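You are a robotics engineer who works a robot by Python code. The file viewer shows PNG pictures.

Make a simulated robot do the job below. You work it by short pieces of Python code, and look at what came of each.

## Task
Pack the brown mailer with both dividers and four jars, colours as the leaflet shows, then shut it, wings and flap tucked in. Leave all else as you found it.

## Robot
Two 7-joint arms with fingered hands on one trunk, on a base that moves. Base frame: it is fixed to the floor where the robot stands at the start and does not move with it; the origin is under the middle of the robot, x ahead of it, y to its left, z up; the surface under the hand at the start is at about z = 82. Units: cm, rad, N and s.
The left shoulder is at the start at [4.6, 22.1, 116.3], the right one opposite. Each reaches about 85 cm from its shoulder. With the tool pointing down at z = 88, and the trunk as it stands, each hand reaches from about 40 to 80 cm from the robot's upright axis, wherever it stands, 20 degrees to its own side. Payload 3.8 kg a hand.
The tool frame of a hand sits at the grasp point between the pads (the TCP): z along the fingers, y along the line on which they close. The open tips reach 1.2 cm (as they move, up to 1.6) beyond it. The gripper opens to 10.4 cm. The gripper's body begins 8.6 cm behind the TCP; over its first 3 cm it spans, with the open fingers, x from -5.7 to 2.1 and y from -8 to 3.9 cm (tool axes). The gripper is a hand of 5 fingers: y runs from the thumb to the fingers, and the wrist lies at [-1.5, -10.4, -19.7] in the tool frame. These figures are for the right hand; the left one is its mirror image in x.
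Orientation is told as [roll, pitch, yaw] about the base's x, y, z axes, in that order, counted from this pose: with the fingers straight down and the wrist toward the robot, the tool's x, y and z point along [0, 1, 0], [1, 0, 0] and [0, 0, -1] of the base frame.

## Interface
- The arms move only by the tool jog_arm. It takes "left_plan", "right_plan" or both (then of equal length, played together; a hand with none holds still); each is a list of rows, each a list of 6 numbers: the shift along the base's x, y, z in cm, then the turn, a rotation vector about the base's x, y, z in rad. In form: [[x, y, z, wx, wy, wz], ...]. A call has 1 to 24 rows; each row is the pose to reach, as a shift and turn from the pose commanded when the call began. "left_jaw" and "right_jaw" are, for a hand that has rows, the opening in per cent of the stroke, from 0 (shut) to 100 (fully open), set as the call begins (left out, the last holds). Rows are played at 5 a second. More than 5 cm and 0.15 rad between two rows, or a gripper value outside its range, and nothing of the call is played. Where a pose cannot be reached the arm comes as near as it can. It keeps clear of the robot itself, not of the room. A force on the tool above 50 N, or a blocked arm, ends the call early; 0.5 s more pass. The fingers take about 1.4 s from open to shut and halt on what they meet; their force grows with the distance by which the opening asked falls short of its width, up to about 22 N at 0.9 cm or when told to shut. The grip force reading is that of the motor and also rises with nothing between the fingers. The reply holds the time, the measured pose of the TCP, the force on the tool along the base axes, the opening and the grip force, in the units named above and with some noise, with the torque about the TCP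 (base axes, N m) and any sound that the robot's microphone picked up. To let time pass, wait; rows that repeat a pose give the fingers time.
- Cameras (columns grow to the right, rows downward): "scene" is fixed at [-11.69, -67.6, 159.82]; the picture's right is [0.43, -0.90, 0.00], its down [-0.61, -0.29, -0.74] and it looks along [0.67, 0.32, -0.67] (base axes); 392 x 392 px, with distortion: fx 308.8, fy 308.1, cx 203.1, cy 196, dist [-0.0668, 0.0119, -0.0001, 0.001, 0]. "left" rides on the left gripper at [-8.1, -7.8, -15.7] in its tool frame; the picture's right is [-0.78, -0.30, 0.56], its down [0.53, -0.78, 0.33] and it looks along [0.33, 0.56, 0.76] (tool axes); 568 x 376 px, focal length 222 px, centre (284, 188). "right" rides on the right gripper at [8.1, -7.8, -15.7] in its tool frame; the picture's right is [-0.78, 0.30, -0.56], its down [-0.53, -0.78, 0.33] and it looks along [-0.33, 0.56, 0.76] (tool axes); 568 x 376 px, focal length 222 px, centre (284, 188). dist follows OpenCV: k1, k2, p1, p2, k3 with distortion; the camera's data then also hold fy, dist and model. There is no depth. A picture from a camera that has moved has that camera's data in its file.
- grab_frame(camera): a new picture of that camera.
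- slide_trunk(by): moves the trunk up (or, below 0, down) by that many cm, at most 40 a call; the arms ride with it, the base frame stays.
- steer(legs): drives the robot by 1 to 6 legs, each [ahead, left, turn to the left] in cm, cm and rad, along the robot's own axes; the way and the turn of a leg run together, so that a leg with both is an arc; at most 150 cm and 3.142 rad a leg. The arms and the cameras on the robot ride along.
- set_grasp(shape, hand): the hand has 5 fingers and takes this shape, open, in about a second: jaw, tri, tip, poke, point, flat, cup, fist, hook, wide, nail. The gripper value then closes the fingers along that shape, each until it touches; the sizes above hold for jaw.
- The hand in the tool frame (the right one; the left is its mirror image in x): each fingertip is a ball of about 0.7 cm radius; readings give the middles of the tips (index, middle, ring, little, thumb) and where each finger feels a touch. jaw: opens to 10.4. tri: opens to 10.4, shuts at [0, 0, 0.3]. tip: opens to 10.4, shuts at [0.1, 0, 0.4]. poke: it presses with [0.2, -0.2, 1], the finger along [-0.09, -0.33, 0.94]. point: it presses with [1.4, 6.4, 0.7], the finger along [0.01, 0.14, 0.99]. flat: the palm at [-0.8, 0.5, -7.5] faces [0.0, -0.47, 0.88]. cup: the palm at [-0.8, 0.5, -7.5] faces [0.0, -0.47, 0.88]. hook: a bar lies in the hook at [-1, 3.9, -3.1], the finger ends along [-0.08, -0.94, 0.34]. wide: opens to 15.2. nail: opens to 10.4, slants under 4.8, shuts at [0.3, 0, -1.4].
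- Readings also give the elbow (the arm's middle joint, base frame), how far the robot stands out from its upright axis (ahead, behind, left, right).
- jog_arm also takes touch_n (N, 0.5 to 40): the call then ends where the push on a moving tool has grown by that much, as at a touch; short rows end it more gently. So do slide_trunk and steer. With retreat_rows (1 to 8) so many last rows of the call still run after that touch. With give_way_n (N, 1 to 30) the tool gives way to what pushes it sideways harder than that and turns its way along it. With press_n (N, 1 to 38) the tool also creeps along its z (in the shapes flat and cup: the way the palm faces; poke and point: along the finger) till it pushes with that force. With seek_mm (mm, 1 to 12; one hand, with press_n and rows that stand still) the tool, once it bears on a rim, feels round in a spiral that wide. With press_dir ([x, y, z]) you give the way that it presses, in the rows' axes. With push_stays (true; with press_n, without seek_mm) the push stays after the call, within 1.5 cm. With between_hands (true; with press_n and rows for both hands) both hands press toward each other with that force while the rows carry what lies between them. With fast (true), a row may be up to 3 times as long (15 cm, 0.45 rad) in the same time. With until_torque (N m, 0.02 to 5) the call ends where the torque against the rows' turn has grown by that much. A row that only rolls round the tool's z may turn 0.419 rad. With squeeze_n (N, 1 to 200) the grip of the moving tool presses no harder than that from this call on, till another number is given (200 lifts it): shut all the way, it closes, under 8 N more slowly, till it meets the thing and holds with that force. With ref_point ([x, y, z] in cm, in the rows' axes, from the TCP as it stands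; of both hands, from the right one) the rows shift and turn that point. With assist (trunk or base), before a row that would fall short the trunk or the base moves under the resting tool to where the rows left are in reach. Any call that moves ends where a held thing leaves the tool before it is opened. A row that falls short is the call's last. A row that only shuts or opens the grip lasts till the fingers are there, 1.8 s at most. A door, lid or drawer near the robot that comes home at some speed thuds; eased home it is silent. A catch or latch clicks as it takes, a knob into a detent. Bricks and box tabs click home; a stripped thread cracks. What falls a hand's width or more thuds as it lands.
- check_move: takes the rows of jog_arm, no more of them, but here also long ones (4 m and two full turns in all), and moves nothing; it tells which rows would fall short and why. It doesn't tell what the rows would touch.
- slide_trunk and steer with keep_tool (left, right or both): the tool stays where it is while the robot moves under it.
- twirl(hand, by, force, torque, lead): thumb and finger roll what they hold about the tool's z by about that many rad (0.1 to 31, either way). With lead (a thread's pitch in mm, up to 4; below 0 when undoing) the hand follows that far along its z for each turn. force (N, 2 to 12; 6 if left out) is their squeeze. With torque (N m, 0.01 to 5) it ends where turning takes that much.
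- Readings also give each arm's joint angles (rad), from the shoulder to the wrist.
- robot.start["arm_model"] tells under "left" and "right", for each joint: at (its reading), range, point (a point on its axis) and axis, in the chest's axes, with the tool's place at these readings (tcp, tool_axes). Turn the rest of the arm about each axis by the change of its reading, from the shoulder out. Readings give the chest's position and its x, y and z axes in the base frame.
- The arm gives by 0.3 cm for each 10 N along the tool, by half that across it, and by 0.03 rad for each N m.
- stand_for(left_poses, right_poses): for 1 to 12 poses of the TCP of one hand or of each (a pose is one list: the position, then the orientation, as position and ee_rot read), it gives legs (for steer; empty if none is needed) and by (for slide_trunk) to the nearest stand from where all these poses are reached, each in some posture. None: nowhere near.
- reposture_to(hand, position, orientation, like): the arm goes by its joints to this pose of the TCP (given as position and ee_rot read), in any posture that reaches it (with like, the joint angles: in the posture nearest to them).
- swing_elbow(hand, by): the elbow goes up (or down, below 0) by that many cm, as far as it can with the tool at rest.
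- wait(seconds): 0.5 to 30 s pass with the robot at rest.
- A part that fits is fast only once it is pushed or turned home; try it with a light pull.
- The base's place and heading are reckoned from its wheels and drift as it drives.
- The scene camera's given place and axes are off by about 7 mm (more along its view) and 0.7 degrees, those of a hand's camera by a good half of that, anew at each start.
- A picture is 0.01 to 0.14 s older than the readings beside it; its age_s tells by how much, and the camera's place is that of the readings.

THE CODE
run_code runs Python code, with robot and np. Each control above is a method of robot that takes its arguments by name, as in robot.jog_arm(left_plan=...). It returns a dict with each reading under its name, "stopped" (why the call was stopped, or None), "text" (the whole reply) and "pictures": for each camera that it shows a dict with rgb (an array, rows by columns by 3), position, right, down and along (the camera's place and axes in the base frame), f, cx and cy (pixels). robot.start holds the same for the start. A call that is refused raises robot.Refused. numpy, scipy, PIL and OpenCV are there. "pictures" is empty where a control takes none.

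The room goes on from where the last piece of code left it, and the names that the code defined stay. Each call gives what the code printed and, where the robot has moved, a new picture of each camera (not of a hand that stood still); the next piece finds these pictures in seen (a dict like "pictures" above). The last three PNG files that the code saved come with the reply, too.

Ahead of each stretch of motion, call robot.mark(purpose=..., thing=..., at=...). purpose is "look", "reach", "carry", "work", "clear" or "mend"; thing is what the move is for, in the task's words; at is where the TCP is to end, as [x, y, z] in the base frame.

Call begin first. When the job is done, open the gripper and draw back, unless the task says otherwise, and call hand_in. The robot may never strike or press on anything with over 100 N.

Request:
begin()

```text
The code runs in /workdir/runs/start0.
clock: 0.0
left_position: [51.77, 4.0, 100.51]
left_ee_rot: [0.0, -0.002, 0.001]
left_force: [-0.2, -0.1, 1.0]
left_wrist_torque: [0.0, 0.0, 0.0]
left_finger_gap: 10.39
left_grip_force: 0.0
left_shape: jaw
left_fingertips: [[-0.57, 5.77, 0.29], [1.12, 5.99, 0.44], [2.75, 5.95, -0.02], [4.26, 5.69, -1.92], [-0.02, -5.9, 0.22]]
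left_joint angles: [0.846, 0.03, -0.517, 1.922, 0.068, -1.974, 0.541]
left_elbow: [25.84, 21.62, 96.16]
right_position: [44.65, -39.54, 102.73]
right_ee_rot: [0.0, 0.001, 0.0]
right_force: [0.1, -0.8, 0.0]
right_wrist_torque: [0.01, 0.01, -0.03]
right_finger_gap: 10.35
right_grip_force: 0.1
right_shape: jaw
right_fingertips: [[0.7, 5.73, 0.33], [-1.03, 5.89, 0.45], [-2.79, 5.86, 0.02], [-4.31, 5.65, -1.91], [0.01, -5.96, 0.2]]
right_joint angles: [0.531, 2.004, -0.424, 2.117, 1.639, -0.785, 0.475]
right_elbow: [2.48, -49.48, 127.62]
trunk travel left (down, up): [-24.0, 21.7]
robot x, y, heading: [-0.26, 0.29, -0.001]
stands out: [59.3, 31.6, 30.1, 56.5]
chest position: [0.65, -0.1, 116.75]
chest axes: [[0.9922, 0.0, -0.1244], [0.0, 1.0, 0.0001], [0.1244, -0.0001, 0.9922]]
at 0 s; pictures: scene, right, left
```

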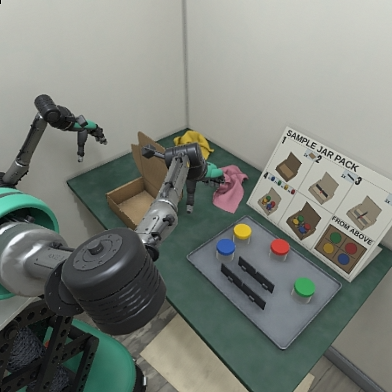

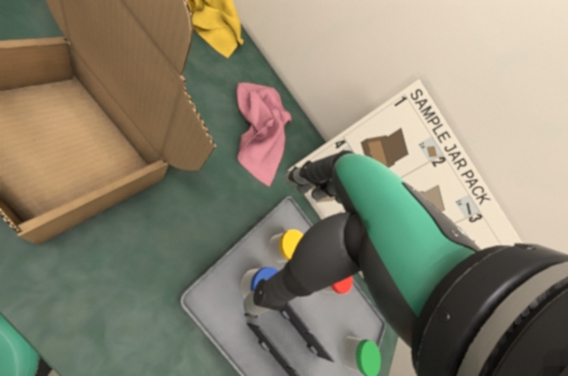

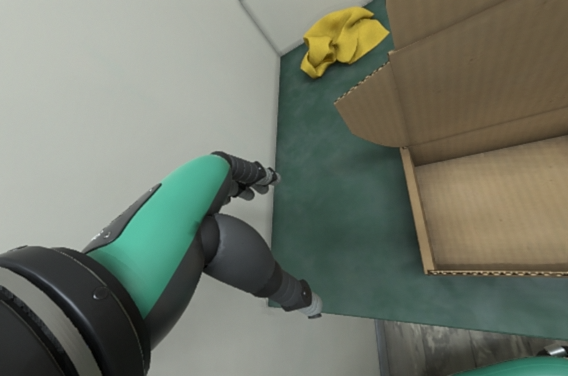

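```python
from PIL import Image
import cv2, json
print(robot.start.keys())
P=robot.start['pictures']
for k,v in P.items():
    print(k,{a:(b if a!='rgb' else b.shape) for a,b in v.items()})
print(robot.start['arm_model'])
def crop(img,box,s,name):
    im=Image.fromarray(np.asarray(img).astype(np.uint8)).crop(box)
    im=im.resize((int(im.width*s),int(im.height*s)),Image.LANCZOS); im.save(name); return im
crop(P['scene']['rgb'],(235,115,392,295),6,'leaf.png')
crop(P['scene']['rgb'],(170,200,360,360),6,'tray.png')
crop(P['scene']['rgb'],(60,110,260,260),5,'box.png')
```

```text
dict_keys(['stopped', 'text', 'clock', 'left_position', 'left_ee_rot', 'left_force', 'left_wrist_torque', 'left_finger_gap', 'left_grip_force', 'left_shape', 'left_fingertips', 'left_joint angles', 'left_elbow', 'right_position', 'right_ee_rot', 'right_force', 'right_wrist_torque', 'right_finger_gap', 'right_grip_force', 'right_shape', 'right_fingertips', 'right_joint angles', 'right_elbow', 'trunk travel left (down, up)', 'robot x, y, heading', 'stands out', 'chest position', 'chest axes', 'pictures', 'arm_model'])
scene {'position': array([-11.69, -67.6 , 159.82]), 'right': array([ 0.4264, -0.9045,  0.    ]), 'down': array([-0.609 , -0.2871, -0.7394]), 'along': array([ 0.6688,  0.3153, -0.6733]), 'f': 308.8, 'cx': 203.1, 'cy': 196.0, 'fy': 308.1, 'dist': array([-0.0668,  0.0119, -0.0001,  0.001 ,  0.    ]), 'model': 'radial', 'age_s': 0.038, 'rgb': (392, 392, 3)}
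right {'position': array([ 36.8 , -31.35, 118.41]), 'right': array([ 0.2953, -0.777 ,  0.5559]), 'down': array([-0.7769, -0.5339, -0.3336]), 'along': array([ 0.556 , -0.3334, -0.7613]), 'f': 221.5, 'cx': 284.0, 'cy': 188.0, 'age_s': 0.049, 'rgb': (376, 568, 3)}
left {'position': array([ 43.92,  -4.17, 116.1 ]), 'right': array([-0.2949, -0.7761, -0.5574]), 'down': array([-0.7778,  0.5339, -0.3318]), 'along': array([ 0.5551,  0.3356, -0.7611]), 'f': 221.5, 'cx': 284.0, 'cy': 188.0, 'age_s': 0.017, 'rgb': (376, 568, 3)}
{'left': {'at': [0.84683, 0.02915, -0.51627, 1.92178, 0.06842, -1.97414, 0.5407], 'range': [[-1.15192, 2.96706], [-0.40143, 2.56563], [-2.56563, 2.56563], [0.03491, 2.51327], [-2.86234, 2.86234], [-2.00713, 2.00713], [-3.00197, 3.00197]], 'point': [[3.97, 15.22, 0.02], [3.97, 22.12, 0.02], [10.54, 22.38, -5.78], [27.58, 21.51, -17.41], [33.34, 16.12, -9.88], [39.88, 5.57, 8.65], [43.71, 5.57, 4.7]], 'axis': [[0.0, -1.0, 0.0001], [0.6622, 0.0001, 0.7493], [-0.749, -0.029, 0.6619], [-0.3079, -0.8693, -0.3866], [-0.2933, 0.4733, -0.8307], [-0.3691, -0.8576, -0.3583], [-0.696, -0.0004, 0.718]], 'slides': [False, False, False, False, False, False, False], 'tcp': [52.68, 4.08, -9.63], 'tool_axes': [[-0.0005, 1.0, 0.0], [0.9923, 0.0005, 0.1237], [0.1237, 0.0001, -0.9923]]}, 'right': {'at': [0.5311, 2.00434, -0.42429, 2.11726, 1.63834, -0.7861, 0.47543], 'range': [[-1.15192, 2.96706], [-0.40143, 2.56563], [-2.56563, 2.56563], [0.03491, 2.51327], [-2.86234, 2.86234], [-2.00713, 2.00713], [-3.00197, 3.00197]], 'point': [[3.97, -15.2, 0.03], [3.97, -22.1, 0.03], [2.11, -30.05, 3.2], [0.64, -49.11, 11.02], [11.5, -48.27, 11.43], [32.55, -41.05, 9.89], [36.38, -41.05, 5.94]], 'axis': [[0.0, -1.0, 0.0001], [-0.8622, 0.0, -0.5066], [-0.2129, -0.9074, 0.3623], [-0.0641, 0.383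, 0.9215], [0.9436, 0.3238, -0.0689], [0.3284, -0.889, 0.319], [0.6965, -0.0002, -0.7176]], 'slides': [False, False, False, False, False, False, False], 'tcp': [45.37, -39.55, -8.38], 'tool_axes': [[0.0001, 1.0, -0.0002], [0.9922, -0.0001, 0.1244], [0.1244, -0.0002, -0.9922]]}}
at 0 s; pictures: leaf.png, tray.png, box.png
```

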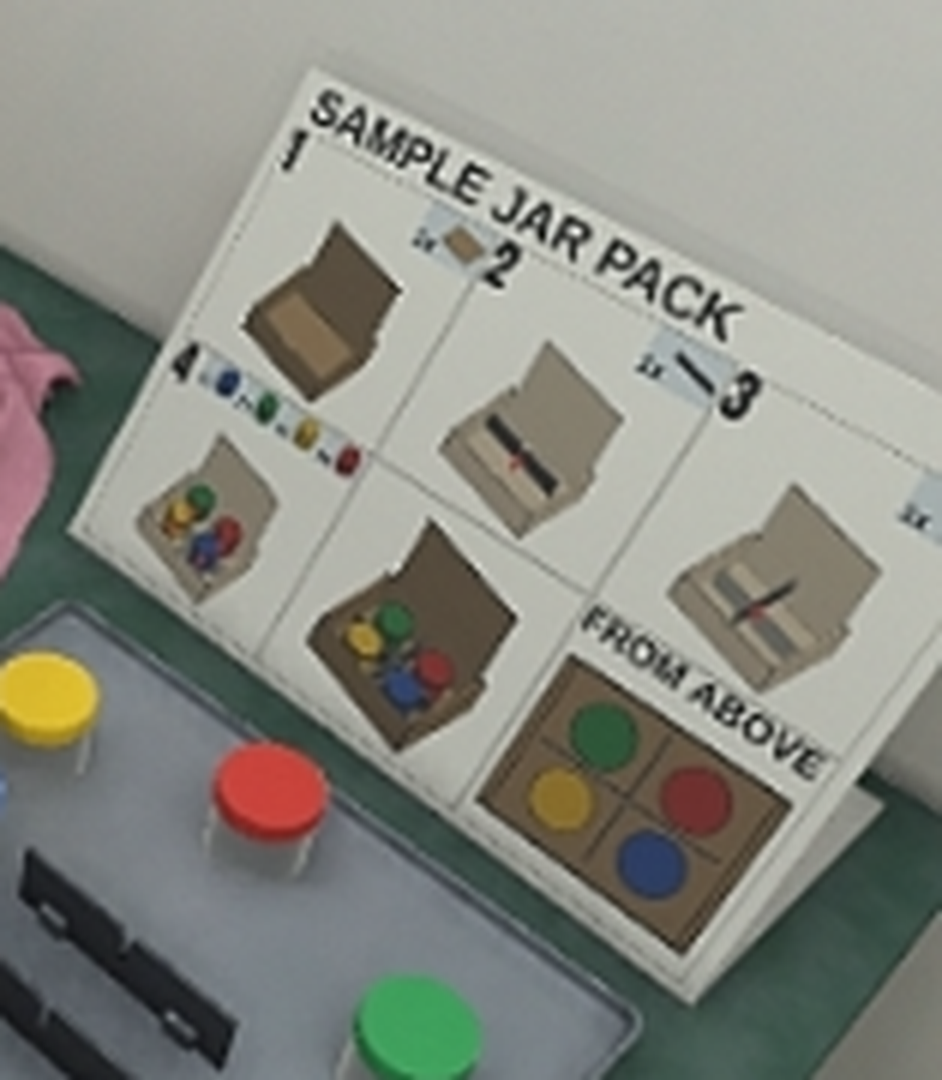

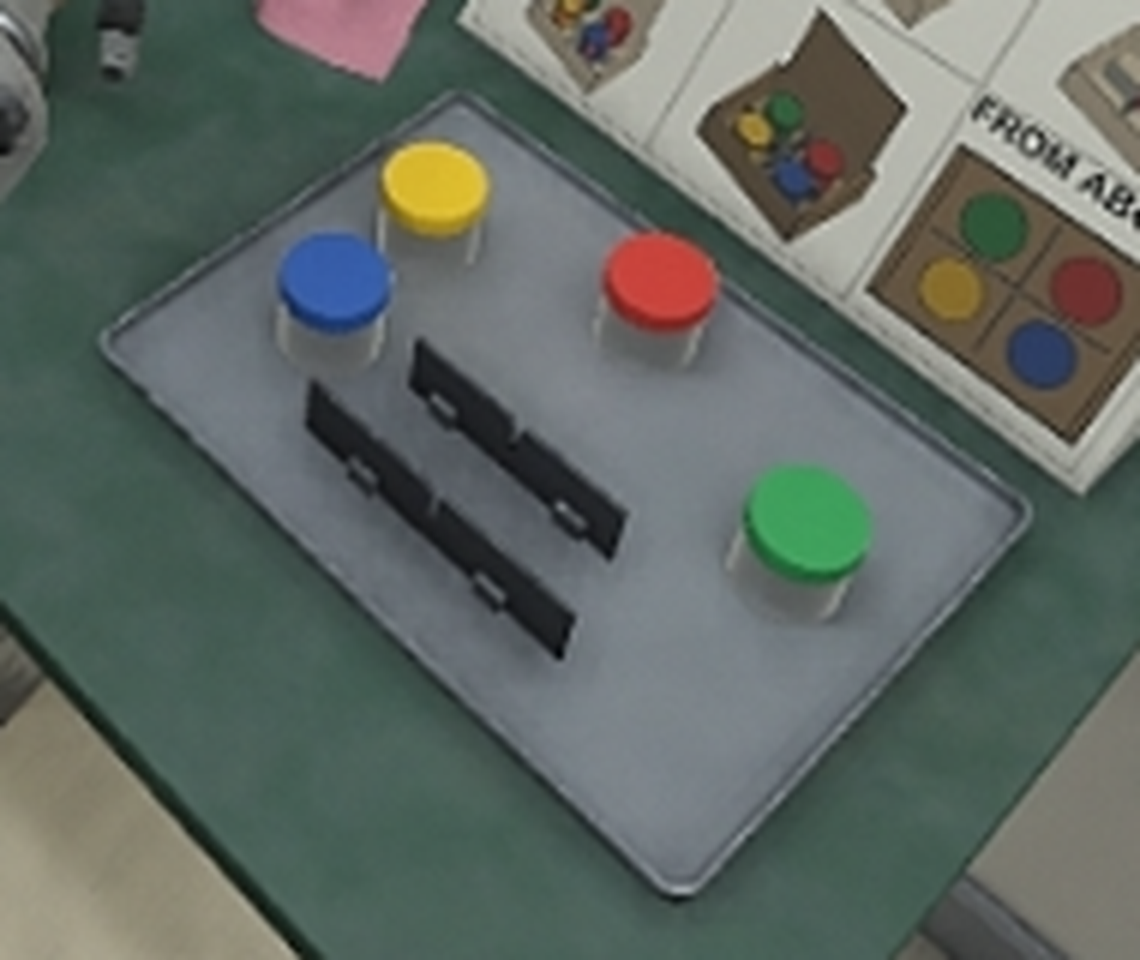

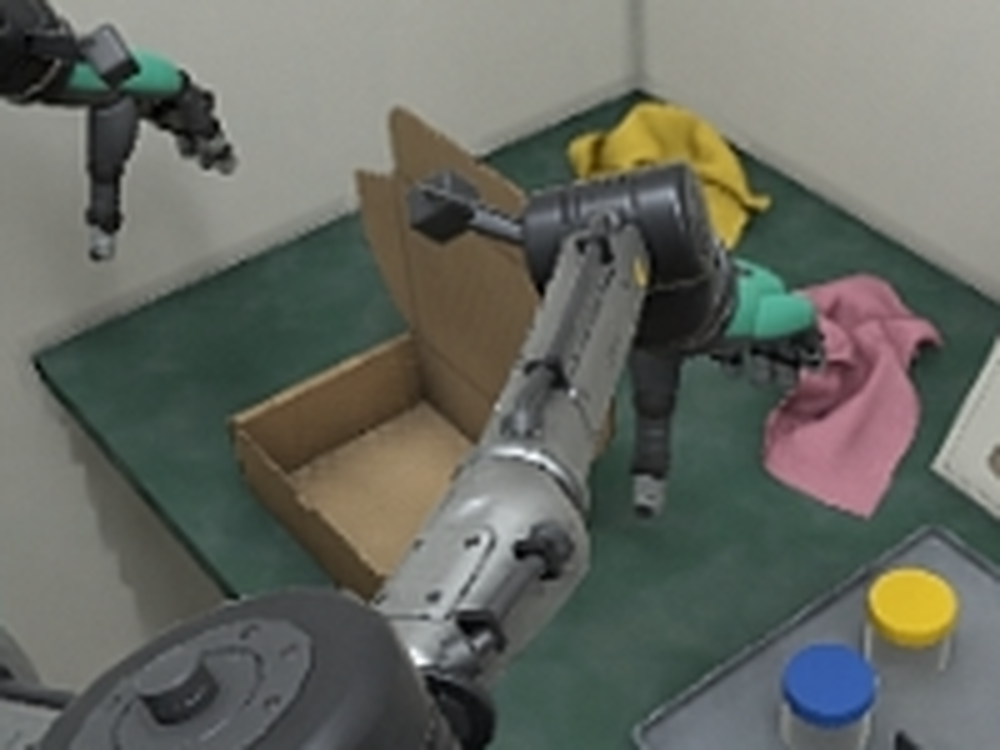

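```python
def avg(cam,n=8):
    ims=[];
    for i in range(n):
        r=robot.grab_frame(camera=cam); p=r['pictures'][cam]; ims.append(np.asarray(p['rgb']).astype(float))
    q=dict(p); q['rgb']=np.clip(np.mean(ims,0)+.5,0,255).astype(np.uint8); return q
S0=avg('scene',12);R0=avg('right');L0=avg('left')
crop(R0['rgb'],(0,0,284,260),4.5,'a.png')
crop(L0['rgb'],(300,0,568,300),4.5,'b.png')
crop(R0['rgb'],(170,180,410,376),5.5,'c.png')
print(robot.grab_frame(camera='scene')['text'])
```

```text
taken
at 0 s; pictures: a.png, b.png, c.png
```

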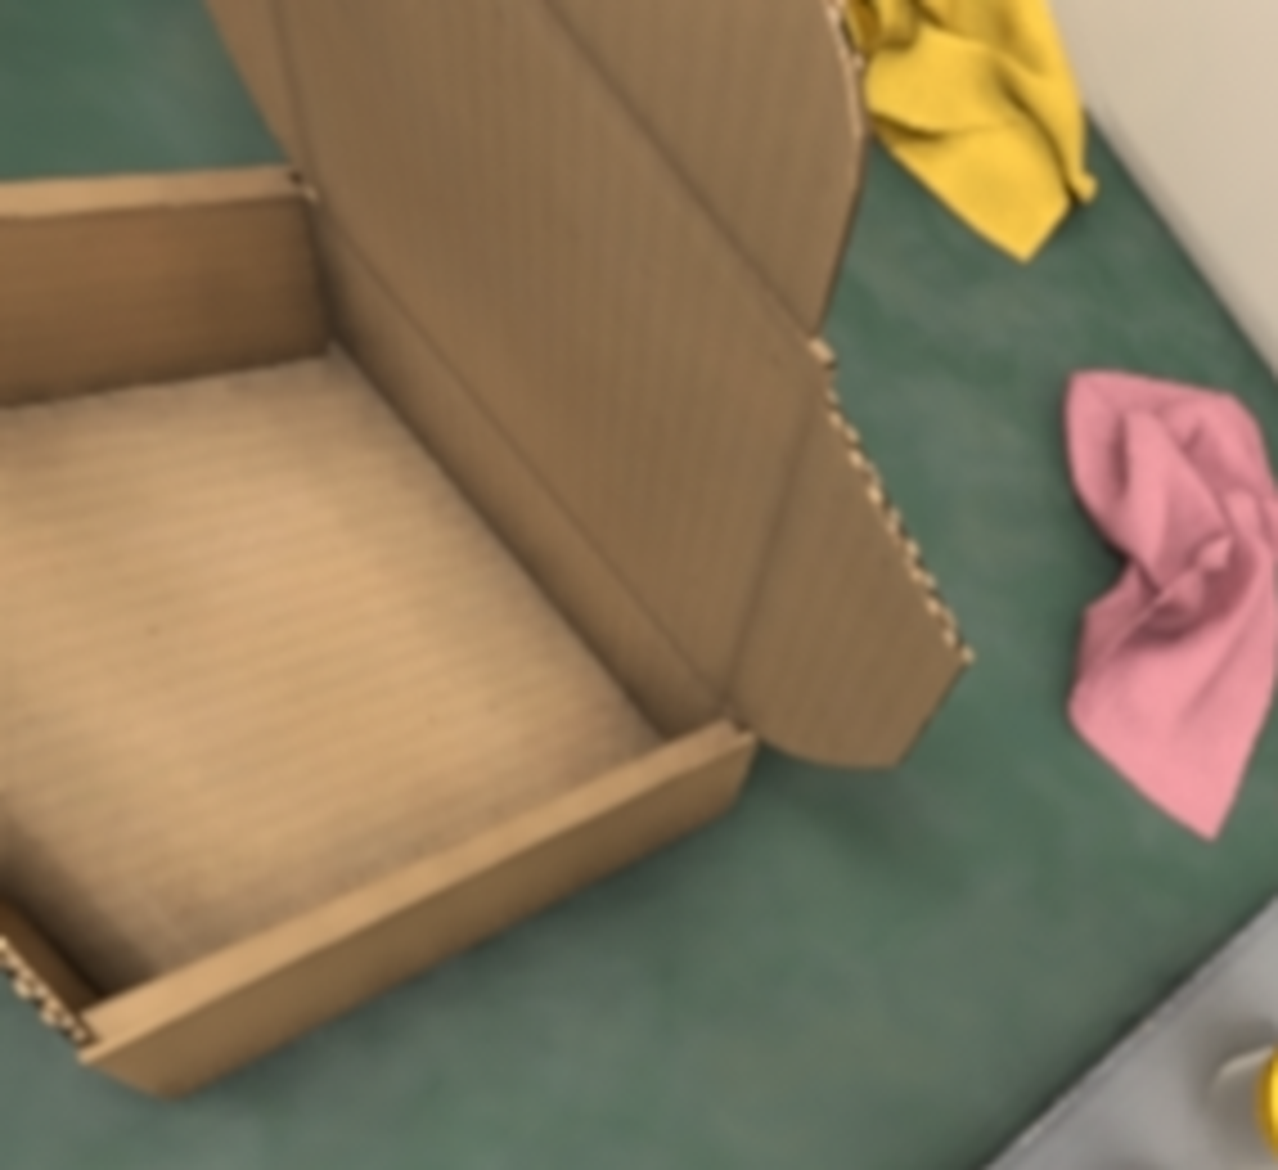

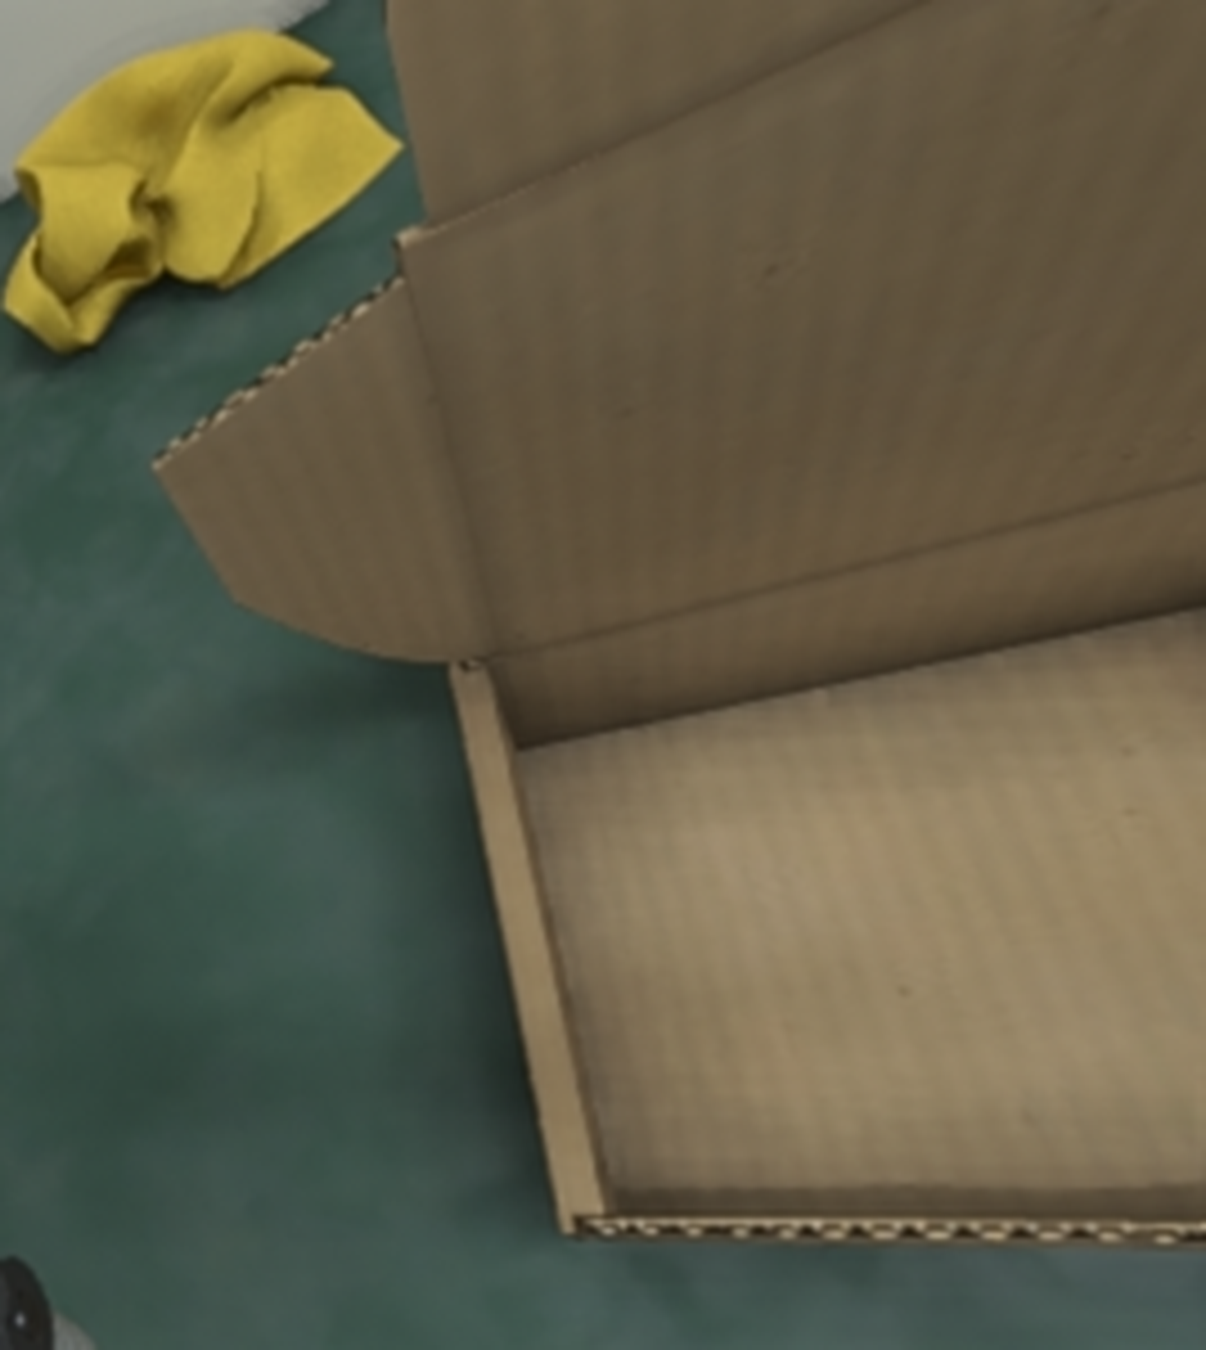

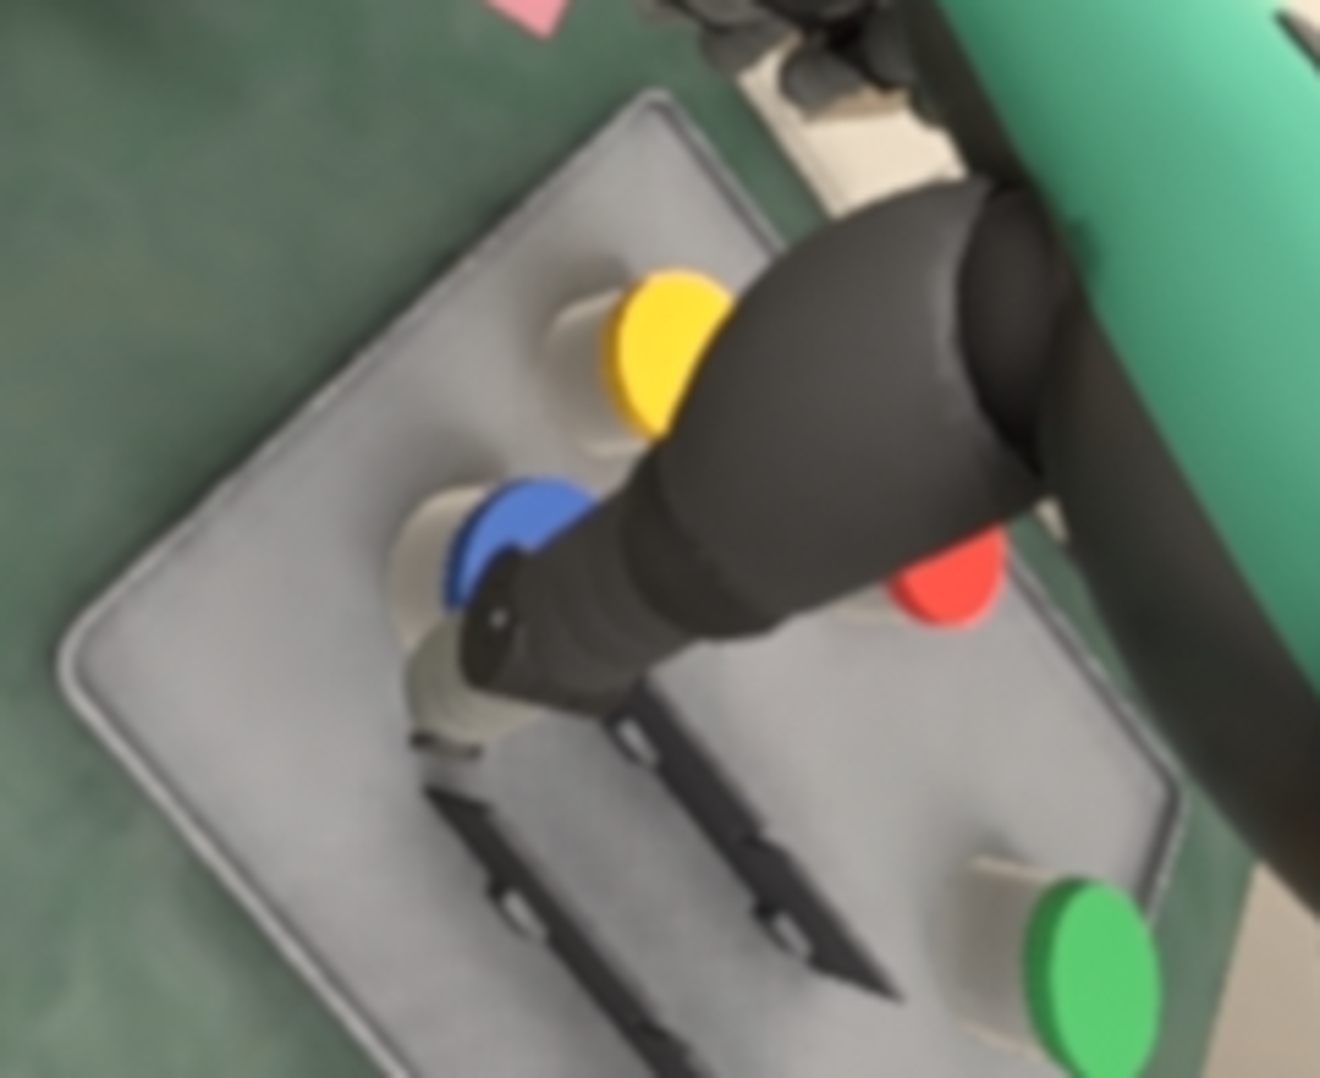

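```python
from scipy.spatial.transform import Rotation as Rot
from scipy.optimize import least_squares
np.set_printoptions(precision=2,suppress=True,linewidth=150)
def ray(c,u,v):
    x=(u-c['cx'])/c['f']; y=(v-c['cy'])/c.get('fy',c['f'])
    if 'dist' in c:
        K=np.eye(3); p=cv2.undistortPoints(np.array([[[x,y]]],float),K,np.array(c['dist'],float))[0,0]; x,y=p
    d=c['along']+x*c['right']+y*c['down']; return np.array(c['position'],float),d/np.linalg.norm(d)
def proj(c,p):
    q=np.array(p,float)-c['position']; z=q@c['along']; x=q@c['right']/z; y=q@c['down']/z
    if 'dist' in c:
        k1,k2,p1,p2,k3=c['dist']; r=x*x+y*y; s=1+k1*r+k2*r*r+k3*r**3
        x,y=x*s+2*p1*x*y+p2*(r+2*x*x),y*s+p1*(r+2*y*y)+2*p2*x*y
    return np.array([c['cx']+c['f']*x,c['cy']+c.get('fy',c['f'])*y])
def onz(c,u,v,z):
    o,d=ray(c,u,v); return o+d*(z-o[2])/d[2]
def tri(*obs):
    A=np.zeros((3,3));b=np.zeros(3);rs=[]
    for c,(u,v) in obs:
        o,d=ray(c,u,v);M=np.eye(3)-np.outer(d,d);A+=M;b+=M@o;rs.append((o,M))
    p=np.linalg.solve(A,b); return p,np.array([np.linalg.norm(M@(p-o)) for o,M in rs])
r=lambda u,v:(u/4.5,v/4.5)
l=lambda u,v:(300+u/4.5,v/4.5)
sb=lambda u,v:(60+u/5,110+v/5)
st=lambda u,v:(170+u/6,200+v/6)
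rc=lambda u,v:(170+u/5.5,180+v/5.5)
print('BL floor',tri((R0,r(333,347)),(L0,l(518,750))),tri((R0,r(333,347)),(L0,l(518,750)),(S0,sb(422,400))))
print('spot',tri((R0,r(153,630)),(L0,l(905,990))))
print('BL top',tri((R0,r(297,168)),(L0,l(450,663))))
print('FL top',tri((S0,sb(230,418)),(L0,l(563,1235))))
print('lid TL',tri((S0,sb(395,172)),(L0,l(398,238))))
print('wing L1',tri((S0,sb(358,171)),(L0,l(153,463))))
print('yellow tip',tri((R0,r(1025,262)),(L0,l(403,146))))
print('pink tip',tri((R0,r(1213,840)),(S0,sb(868,517))))
print('tray',tri((R0,rc(655,90)),(S0,st(458,90))),tri((R0,rc(58,665)),(S0,st(100,345))),tri((R0,rc(1183,795)),(S0,st(1030,513))))
print('green',tri((R0,rc(1105,985)),(S0,st(808,515))))
print('div short top R',tri((R0,rc(903,1000)),(S0,st(628,512))))
print('div short bot R',tri((R0,rc(815,968)),(S0,st(613,560))))
print('div long bot L',tri((R0,rc(425,790)),(S0,st(305,425))))
print('div long top L',tri((R0,rc(490,806)),(S0,st(313,380))))
for z in (88,88.5):
  print(z,[onz(R0,*r(*p),z) for p in [(757,737),(80,1058),(297,168)]],[onz(L0,*l(*p),z) for p in [(450,663),(563,1235)]])
print(onz(R0,*r(170,1100),82))
crop(S0['rgb'],(205,240,285,320),14,'a.png')
crop(S0['rgb'],(285,160,392,260),11,'b.png')
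```

```text
BL floor (array([58.35, -9.74, 82.28]), array([0.11, 0.11])) (array([58.34, -9.79, 82.52]), array([0.23, 0.06, 0.22]))
spot (array([ 47.76, -12.98,  81.71]), array([0.06, 0.06]))
BL top (array([59.26, -8.94, 87.93]), array([0.08, 0.08]))
FL top (array([45.46, -3.21, 88.8 ]), array([0.19, 0.19]))
lid TL (array([ 59.04, -10.16, 102.55]), array([0.29, 0.29]))
wing L1 (array([ 61.08,  -5.17, 100.04]), array([0.35, 0.35]))
yellow tip (array([ 85.96, -22.08,  81.33]), array([0.03, 0.03]))
pink tip (array([ 62.36, -44.53,  81.24]), array([0.23, 0.23]))
tray (array([ 62.46, -49.15,  82.27]), array([0.28, 0.28])) (array([ 37.53, -38.73,  82.55]), array([0.1, 0.1])) (array([ 47.76, -83.47,  81.98]), array([0.15, 0.15]))
green (array([ 39.83, -73.28,  86.64]), array([0.23, 0.23]))
div short top R (array([ 37.47, -65.82,  85.33]), array([0.25, 0.25]))
div short bot R (array([ 37.43, -65.82,  81.29]), array([0.18, 0.18]))
div long bot L (array([ 37.99, -49.86,  81.78]), array([0.14, 0.14]))
div long top L (array([ 38.12, -50.02,  85.44]), array([0.2, 0.2]))
88 [array([ 51.37, -27.42,  88.  ]), array([ 37.53, -21.48,  88.  ]), array([59.12, -9.01, 88.  ])] [array([59.31, -8.95, 88.  ]), array([45.36, -3.05, 88.  ])]
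88.5 [array([ 51.13, -27.49,  88.5 ]), array([ 37.51, -21.64,  88.5 ]), array([58.75, -9.38, 88.5 ])] [array([59.04, -8.87, 88.5 ]), array([45.33, -3.07, 88.5 ])]
[ 37.54 -21.55  82.  ]
at 0 s; pictures: a.png, b.png
```

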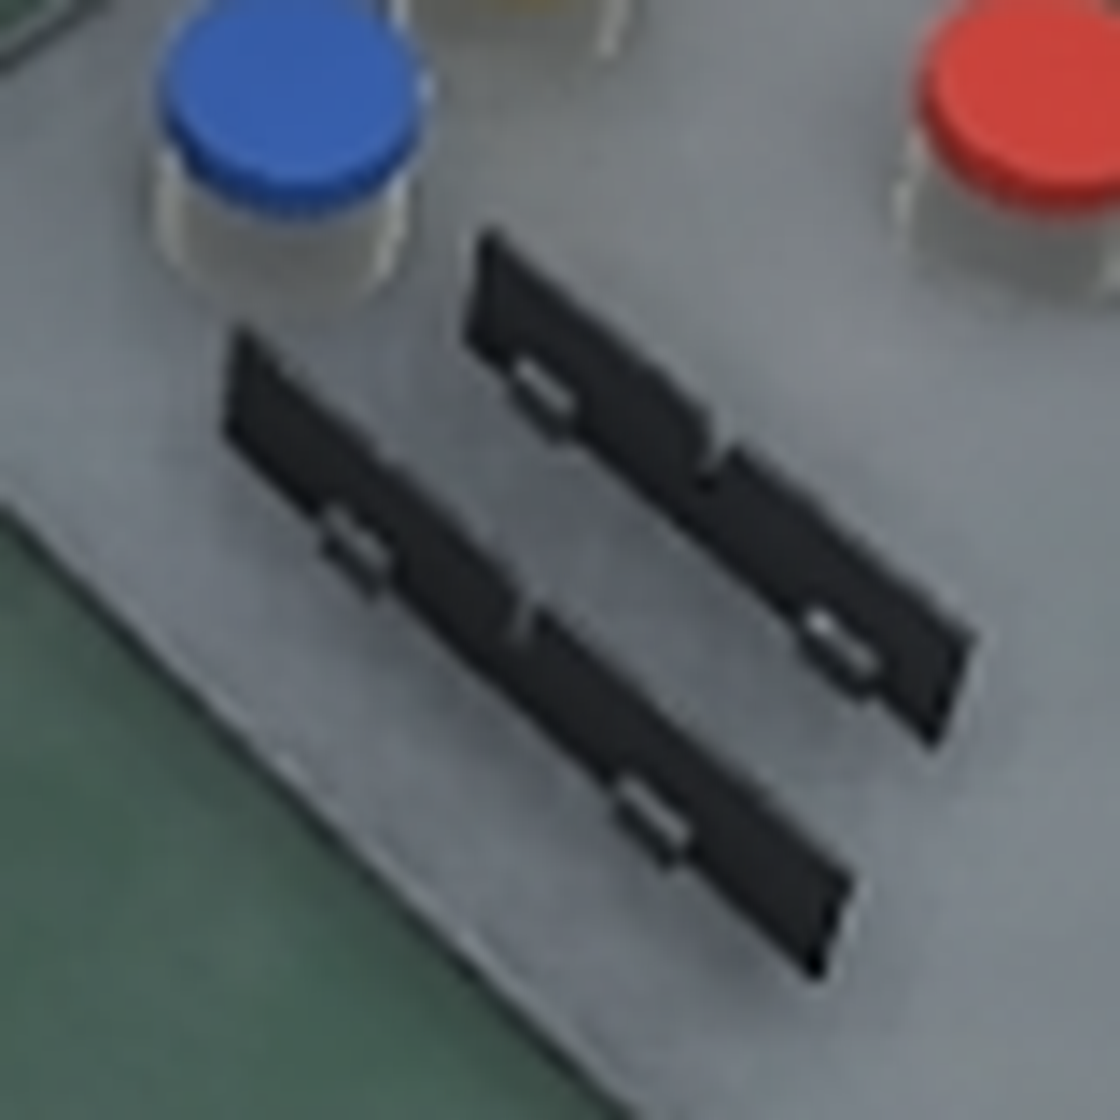

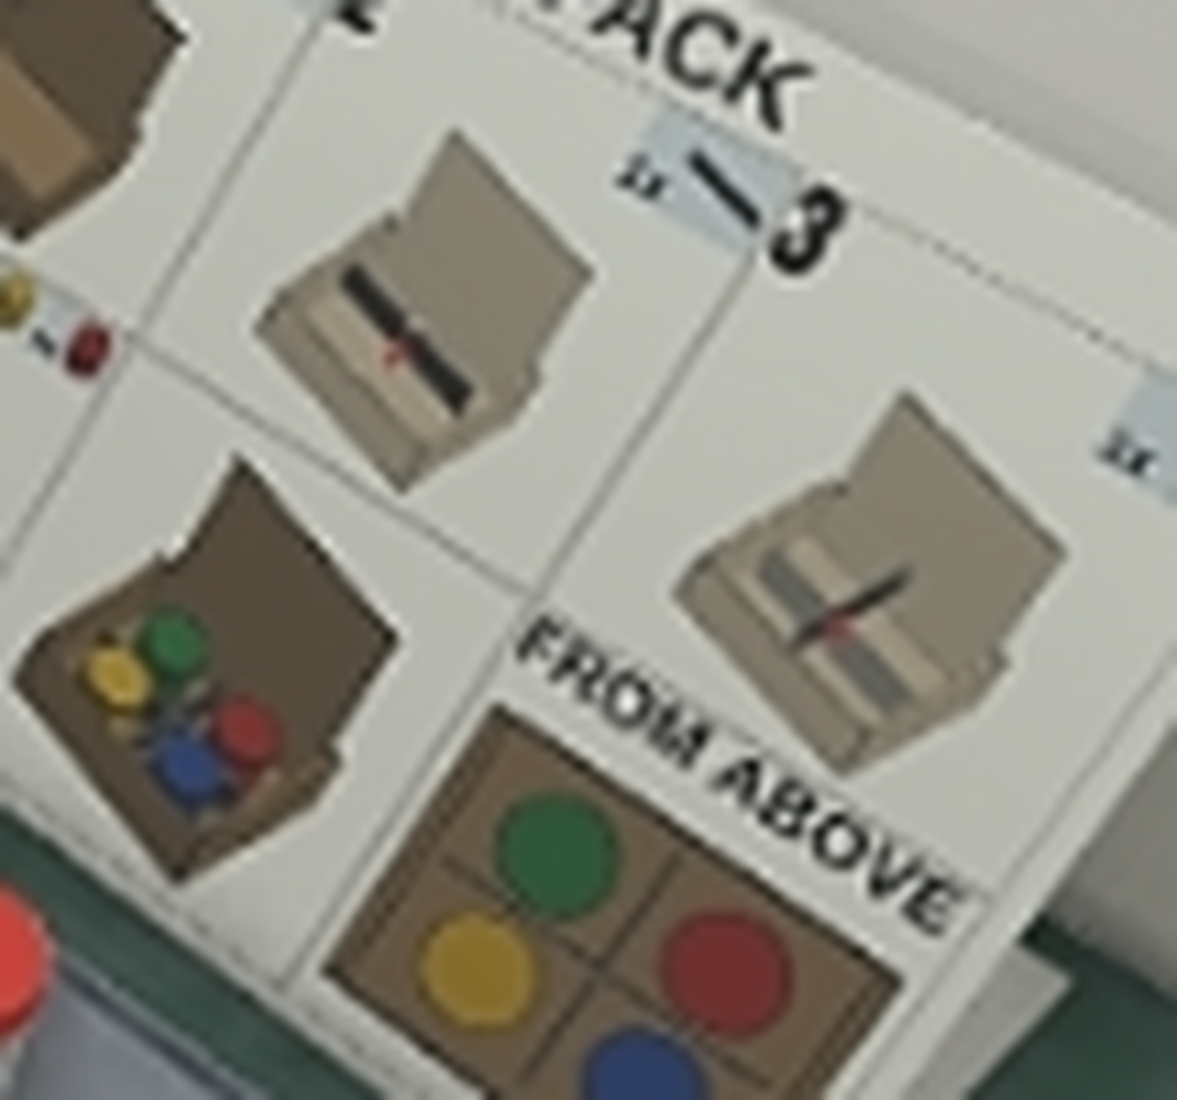

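```python
TH=np.radians(-23.1)
U=np.array([np.cos(TH),np.sin(TH),0]);V=np.array([-np.sin(TH),np.cos(TH),0]);Z=np.array([0,0,1.])
T=lambda p:np.array([p@U,p@V,p[2]])
print('table',[T(onz(S0,*p,81.5)) for p in [(66.5,181.5),(187.5,128),(170,300),(222,360),(333,345),(360,309)]])
print('table L',[T(onz(L0,*p,81.8)) for p in [(268,303),(280,56),(568,337),(378,317)]])
print('table R',[T(onz(R0,*p,81.8)) for p in [(0,315),(60,376),(245,25),(325,140)]])
for n,p in dict(y=(435,182),b=(335,276),r=(661,275),g=(808,515)).items(): print(n,T(onz(S0,*st(*p),86.6)))
print('diam',[np.linalg.norm(onz(S0,*st(*a),86.6)-onz(S0,*st(*b),86.6)) for a,b in [((380,182),(490,182)),((277,276),(393,276)),((603,275),(719,275)),((743,515),(872,515))]])
sd=lambda u,v:(205+u/14,240+v/14)
print('long',[T(onz(S0,*sd(*p),85.4)) for p in [(240,325),(530,595),(857,880)]],[T(onz(S0,*sd(*p),81.6)) for p in [(220,432),(820,985)]])
print('short',[T(onz(S0,*sd(*p),85.4)) for p in [(490,226),(725,432),(978,632)]],[T(onz(S0,*sd(*p),81.6)) for p in [(463,345),(938,752)]])
print('box',[T(np.array(p)) for p in [(59.2,-8.95,88),(45.35,-3.05,88),(51.35,-27.4,88),(37.53,-21.5,88)]])
print('leaflet',[T(onz(S0,*p,81.5)) for p in [(246.5,203),(350.5,282)]])
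print('hands',T(np.array(robot.start['left_position'])),T(np.array(robot.start['right_position'])))
crop(S0['rgb'],(0,80,392,392),3.2,'a.png')
crop(L0['rgb'],(0,0,568,376),2.2,'b.png')
crop(R0['rgb'],(0,0,568,376),2.2,'c.png')
```

```text
table [array([37.56, 40.61, 81.5 ]), array([100.72,  40.45,  81.5 ]), array([ 37.63, -28.41,  81.5 ]), array([ 37.28, -49.4 ,  81.5 ]), array([ 60.3 , -65.57,  81.5 ]), array([ 74.39, -65.34,  81.5 ])]
table L [array([38.05, 39.62, 81.8 ]), array([99.66, 40.09, 81.8 ]), array([37.98,  5.08, 81.8 ]), array([37.84, 21.54, 81.8 ])]
table R [array([37.65, -9.5 , 81.8 ]), array([ 37.73, -18.01,  81.8 ]), array([100.58,  21.55,  81.8 ]), array([ 99.77, -16.08,  81.8 ])]
y [ 67.79 -26.92  86.6 ]
b [ 59.49 -27.86  86.6 ]
r [ 71.69 -38.73  86.6 ]
g [ 65.7  -51.76  86.6 ]
diam [np.float64(5.7694313619861815), np.float64(5.790557063913735), np.float64(5.843630299592276), np.float64(5.844020606777047)]
long [array([ 54.95, -31.01,  85.4 ]), array([ 54.72, -39.41,  85.4 ]), array([ 54.78, -47.7 ,  85.4 ])] [array([ 54.71, -30.88,  81.6 ]), array([ 54.54, -47.68,  81.6 ])]
short [array([ 60.65, -32.72,  85.4 ]), array([ 60.45, -39.46,  85.4 ]), array([ 60.62, -45.85,  85.4 ])] [array([ 60.19, -32.78,  81.6 ]), array([ 60.15, -45.99,  81.6 ])]
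box [array([57.96, 14.99, 88.  ]), array([42.91, 14.99, 88.  ]), array([57.98, -5.06, 88.  ]), array([42.96, -5.05, 88.  ])]
leaflet [array([ 82.32, -15.98,  81.5 ]), array([ 80.24, -59.14,  81.5 ])]
hands [ 46.05  23.99 100.51] [ 56.58 -18.85 102.73]
at 0 s; pictures: a.png, b.png, c.png
```

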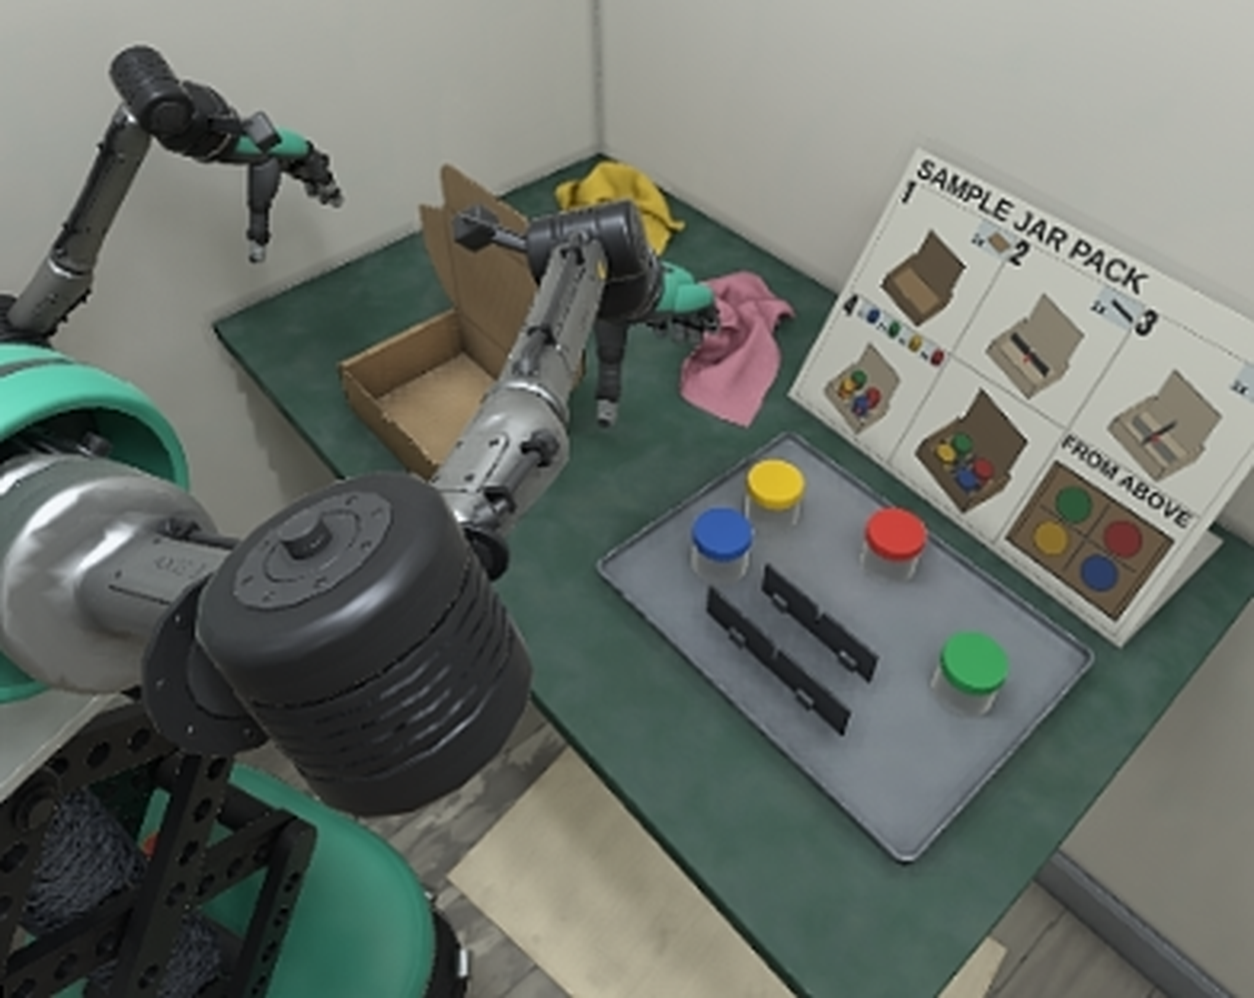

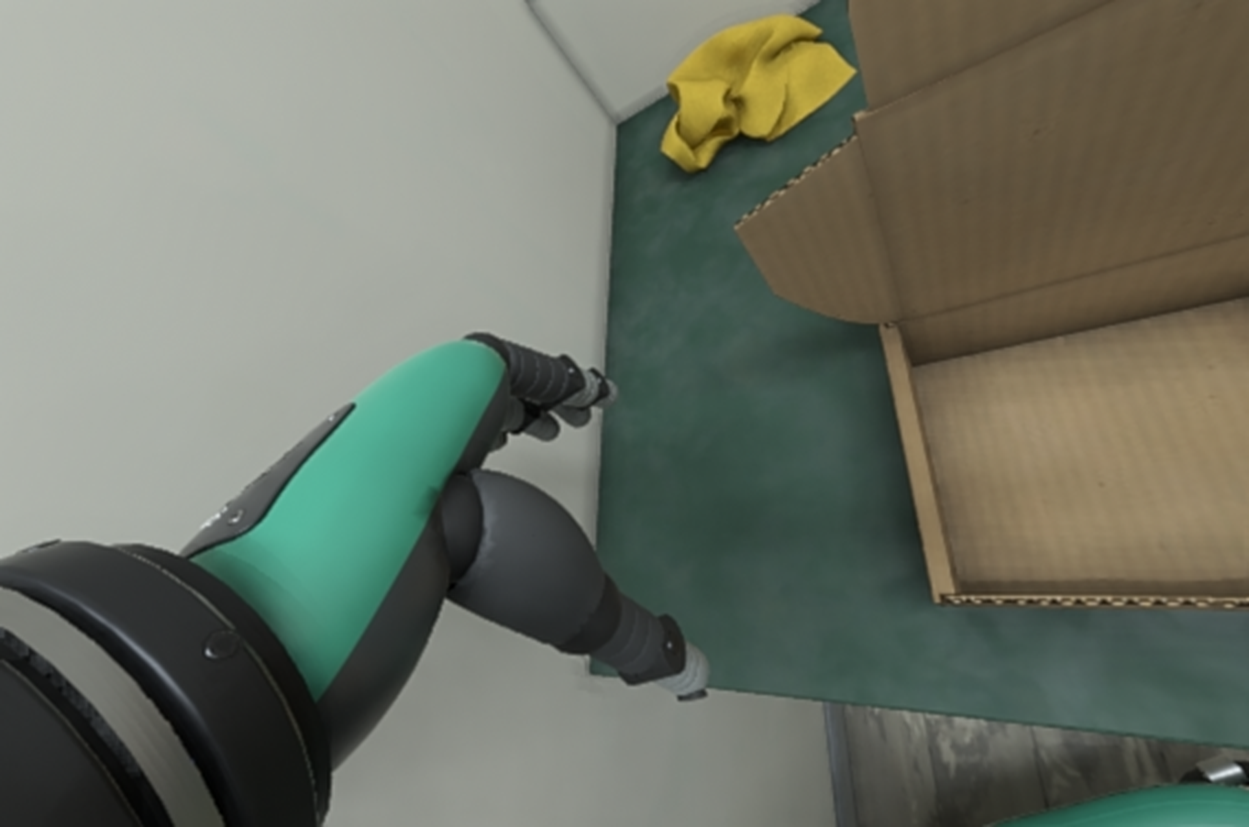

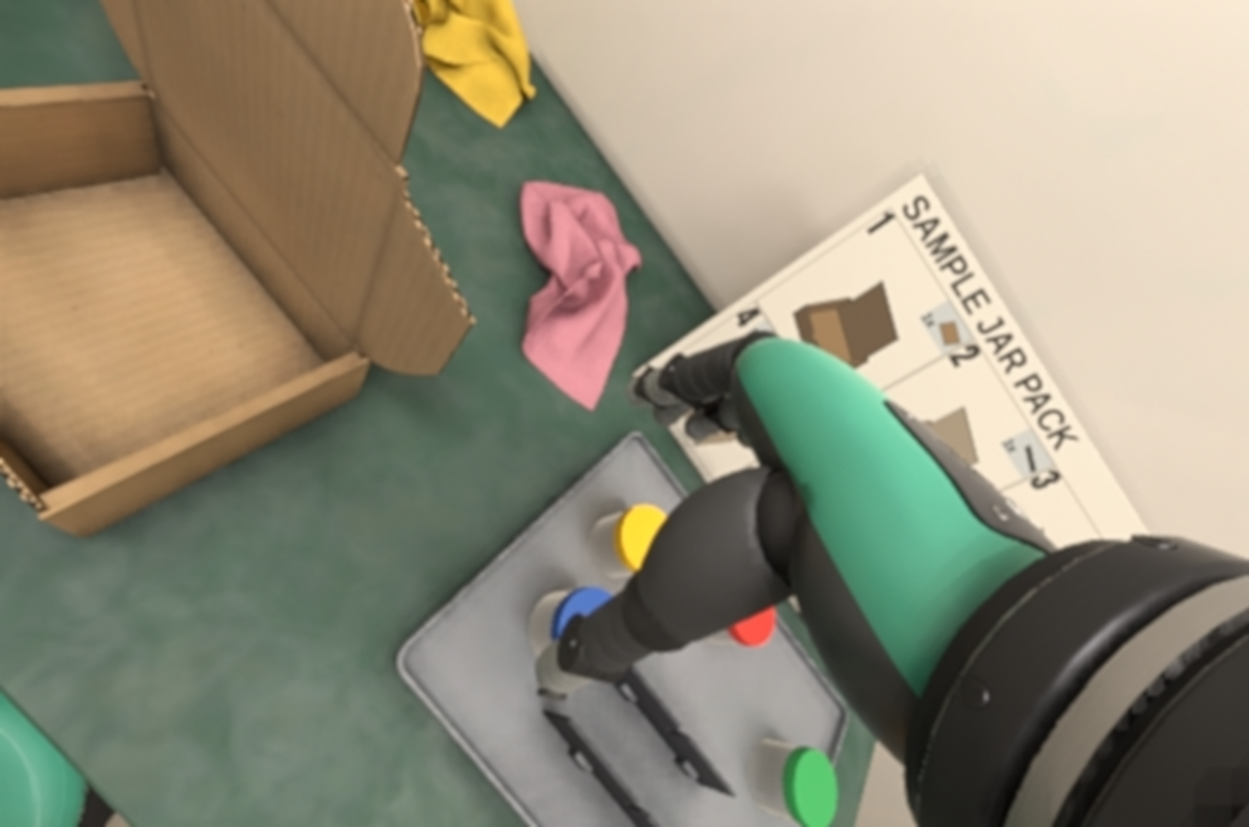

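```python
R00=np.array([[0,1,0],[1,0,0],[0,0,-1.]]).T   # columns: tool x,y,z in base
RT=np.array([U,V,Z]).T                        # table frame -> base
B=lambda p:RT@np.array(p,float)
def Rz(a): return Rot.from_euler('z',a,degrees=True).as_matrix()
def Ry(a): return Rot.from_euler('y',a,degrees=True).as_matrix()
def Rx(a): return Rot.from_euler('x',a,degrees=True).as_matrix()
def ee2R(e): return Rot.from_euler('xyz',e).as_matrix()@R00
def R2ee(R): return Rot.from_matrix(R@R00.T).as_euler('xyz')
def ori(yaw=0,pitch=0,roll=0):
    "tool axes in table frame; pitch>0: fingers point ahead (along tool y), roll about tool y"
    return Rz(yaw)@Ry(-pitch)@Rx(roll)@R00
AM=robot.start['arm_model']
last=dict(robot.start)
def fk(h,q,chest=None):
    m=AM[h];R=np.eye(3);t=np.zeros(3);pts=[]
    for i in range(7):
        p=np.array(m['point'][i]);a=np.array(m['axis'][i]);a=a/np.linalg.norm(a)
        pts.append(R@p+t)
        Ri=Rot.from_rotvec(a*(q[i]-m['at'][i])).as_matrix()
        t=R@(p-Ri@p)+t;R=R@Ri
    tcp=R@np.array(m['tcp'])+t;Rt=R@np.array(m['tool_axes']).T
    cp,ca=chest if chest is not None else (np.array(last['chest position']),np.array(last['chest axes']))
    C=np.array(ca).T
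    return C@tcp+cp,C@Rt,np.array([C@p+cp for p in pts])
for h in('left','right'):
    p,R,pts=fk(h,last[h+'_joint angles']);print(p,R2ee(R),pts,last[h+'_elbow'])
def rowto(h,p,R,st=None):
    st=st or last
    p0=np.array(st[h+'_position']);R0_=ee2R(st[h+'_ee_rot'])
    return list(B(p)-p0)+list(Rot.from_matrix(RT@R@R0_.T).as_rotvec())
c=robot.check_move(right_plan=[rowto('right',(54.7,-39.4,92),ori(0)),rowto('right',(54.7,-39.4,84.5),ori(0))]);print(c)
```

```text
[ 51.71   4.   100.59] [0. 0. 0.] [[  4.59  15.12 116.28]
 [  4.59  22.02 116.28]
 [ 10.38  22.29 109.7 ]
 [ 25.83  21.43  96.03]
 [ 32.49  16.04 102.77]
 [ 41.29   5.47 120.33]
 [ 44.6    5.47 115.93]] [25.84, 21.62, 96.16]
[ 44.65 -39.63 102.8 ] [ 0. -0.  0.] [[  4.59 -15.3  116.28]
 [  4.59 -22.2  116.28]
 [  3.14 -30.15 119.66]
 [  2.66 -49.21 127.59]
 [ 13.49 -48.37 126.65]
 [ 34.18 -41.15 122.51]
 [ 37.5  -41.15 118.12]] [2.48, -49.48, 127.62]
{'stopped': None, 'text': 'every row is in reach\nright fingertips at the last pose, as now bent (base frame): [[40.4, -59.4, 84.2], [39.8, -61.0, 84.1], [39.1, -62.6, 84.5], [38.4, -63.9, 86.4], [29.4, -55.4, 84.3]]', 'every row is in reach': '', 'right fingertips at the last pose, as now bent (base frame)': [[40.4, -59.4, 84.2], [39.8, -61.0, 84.1], [39.1, -62.6, 84.5], [38.4, -63.9, 86.4], [29.4, -55.4, 84.3]], 'pictures': {}}
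at 0 s; pictures: scene
```

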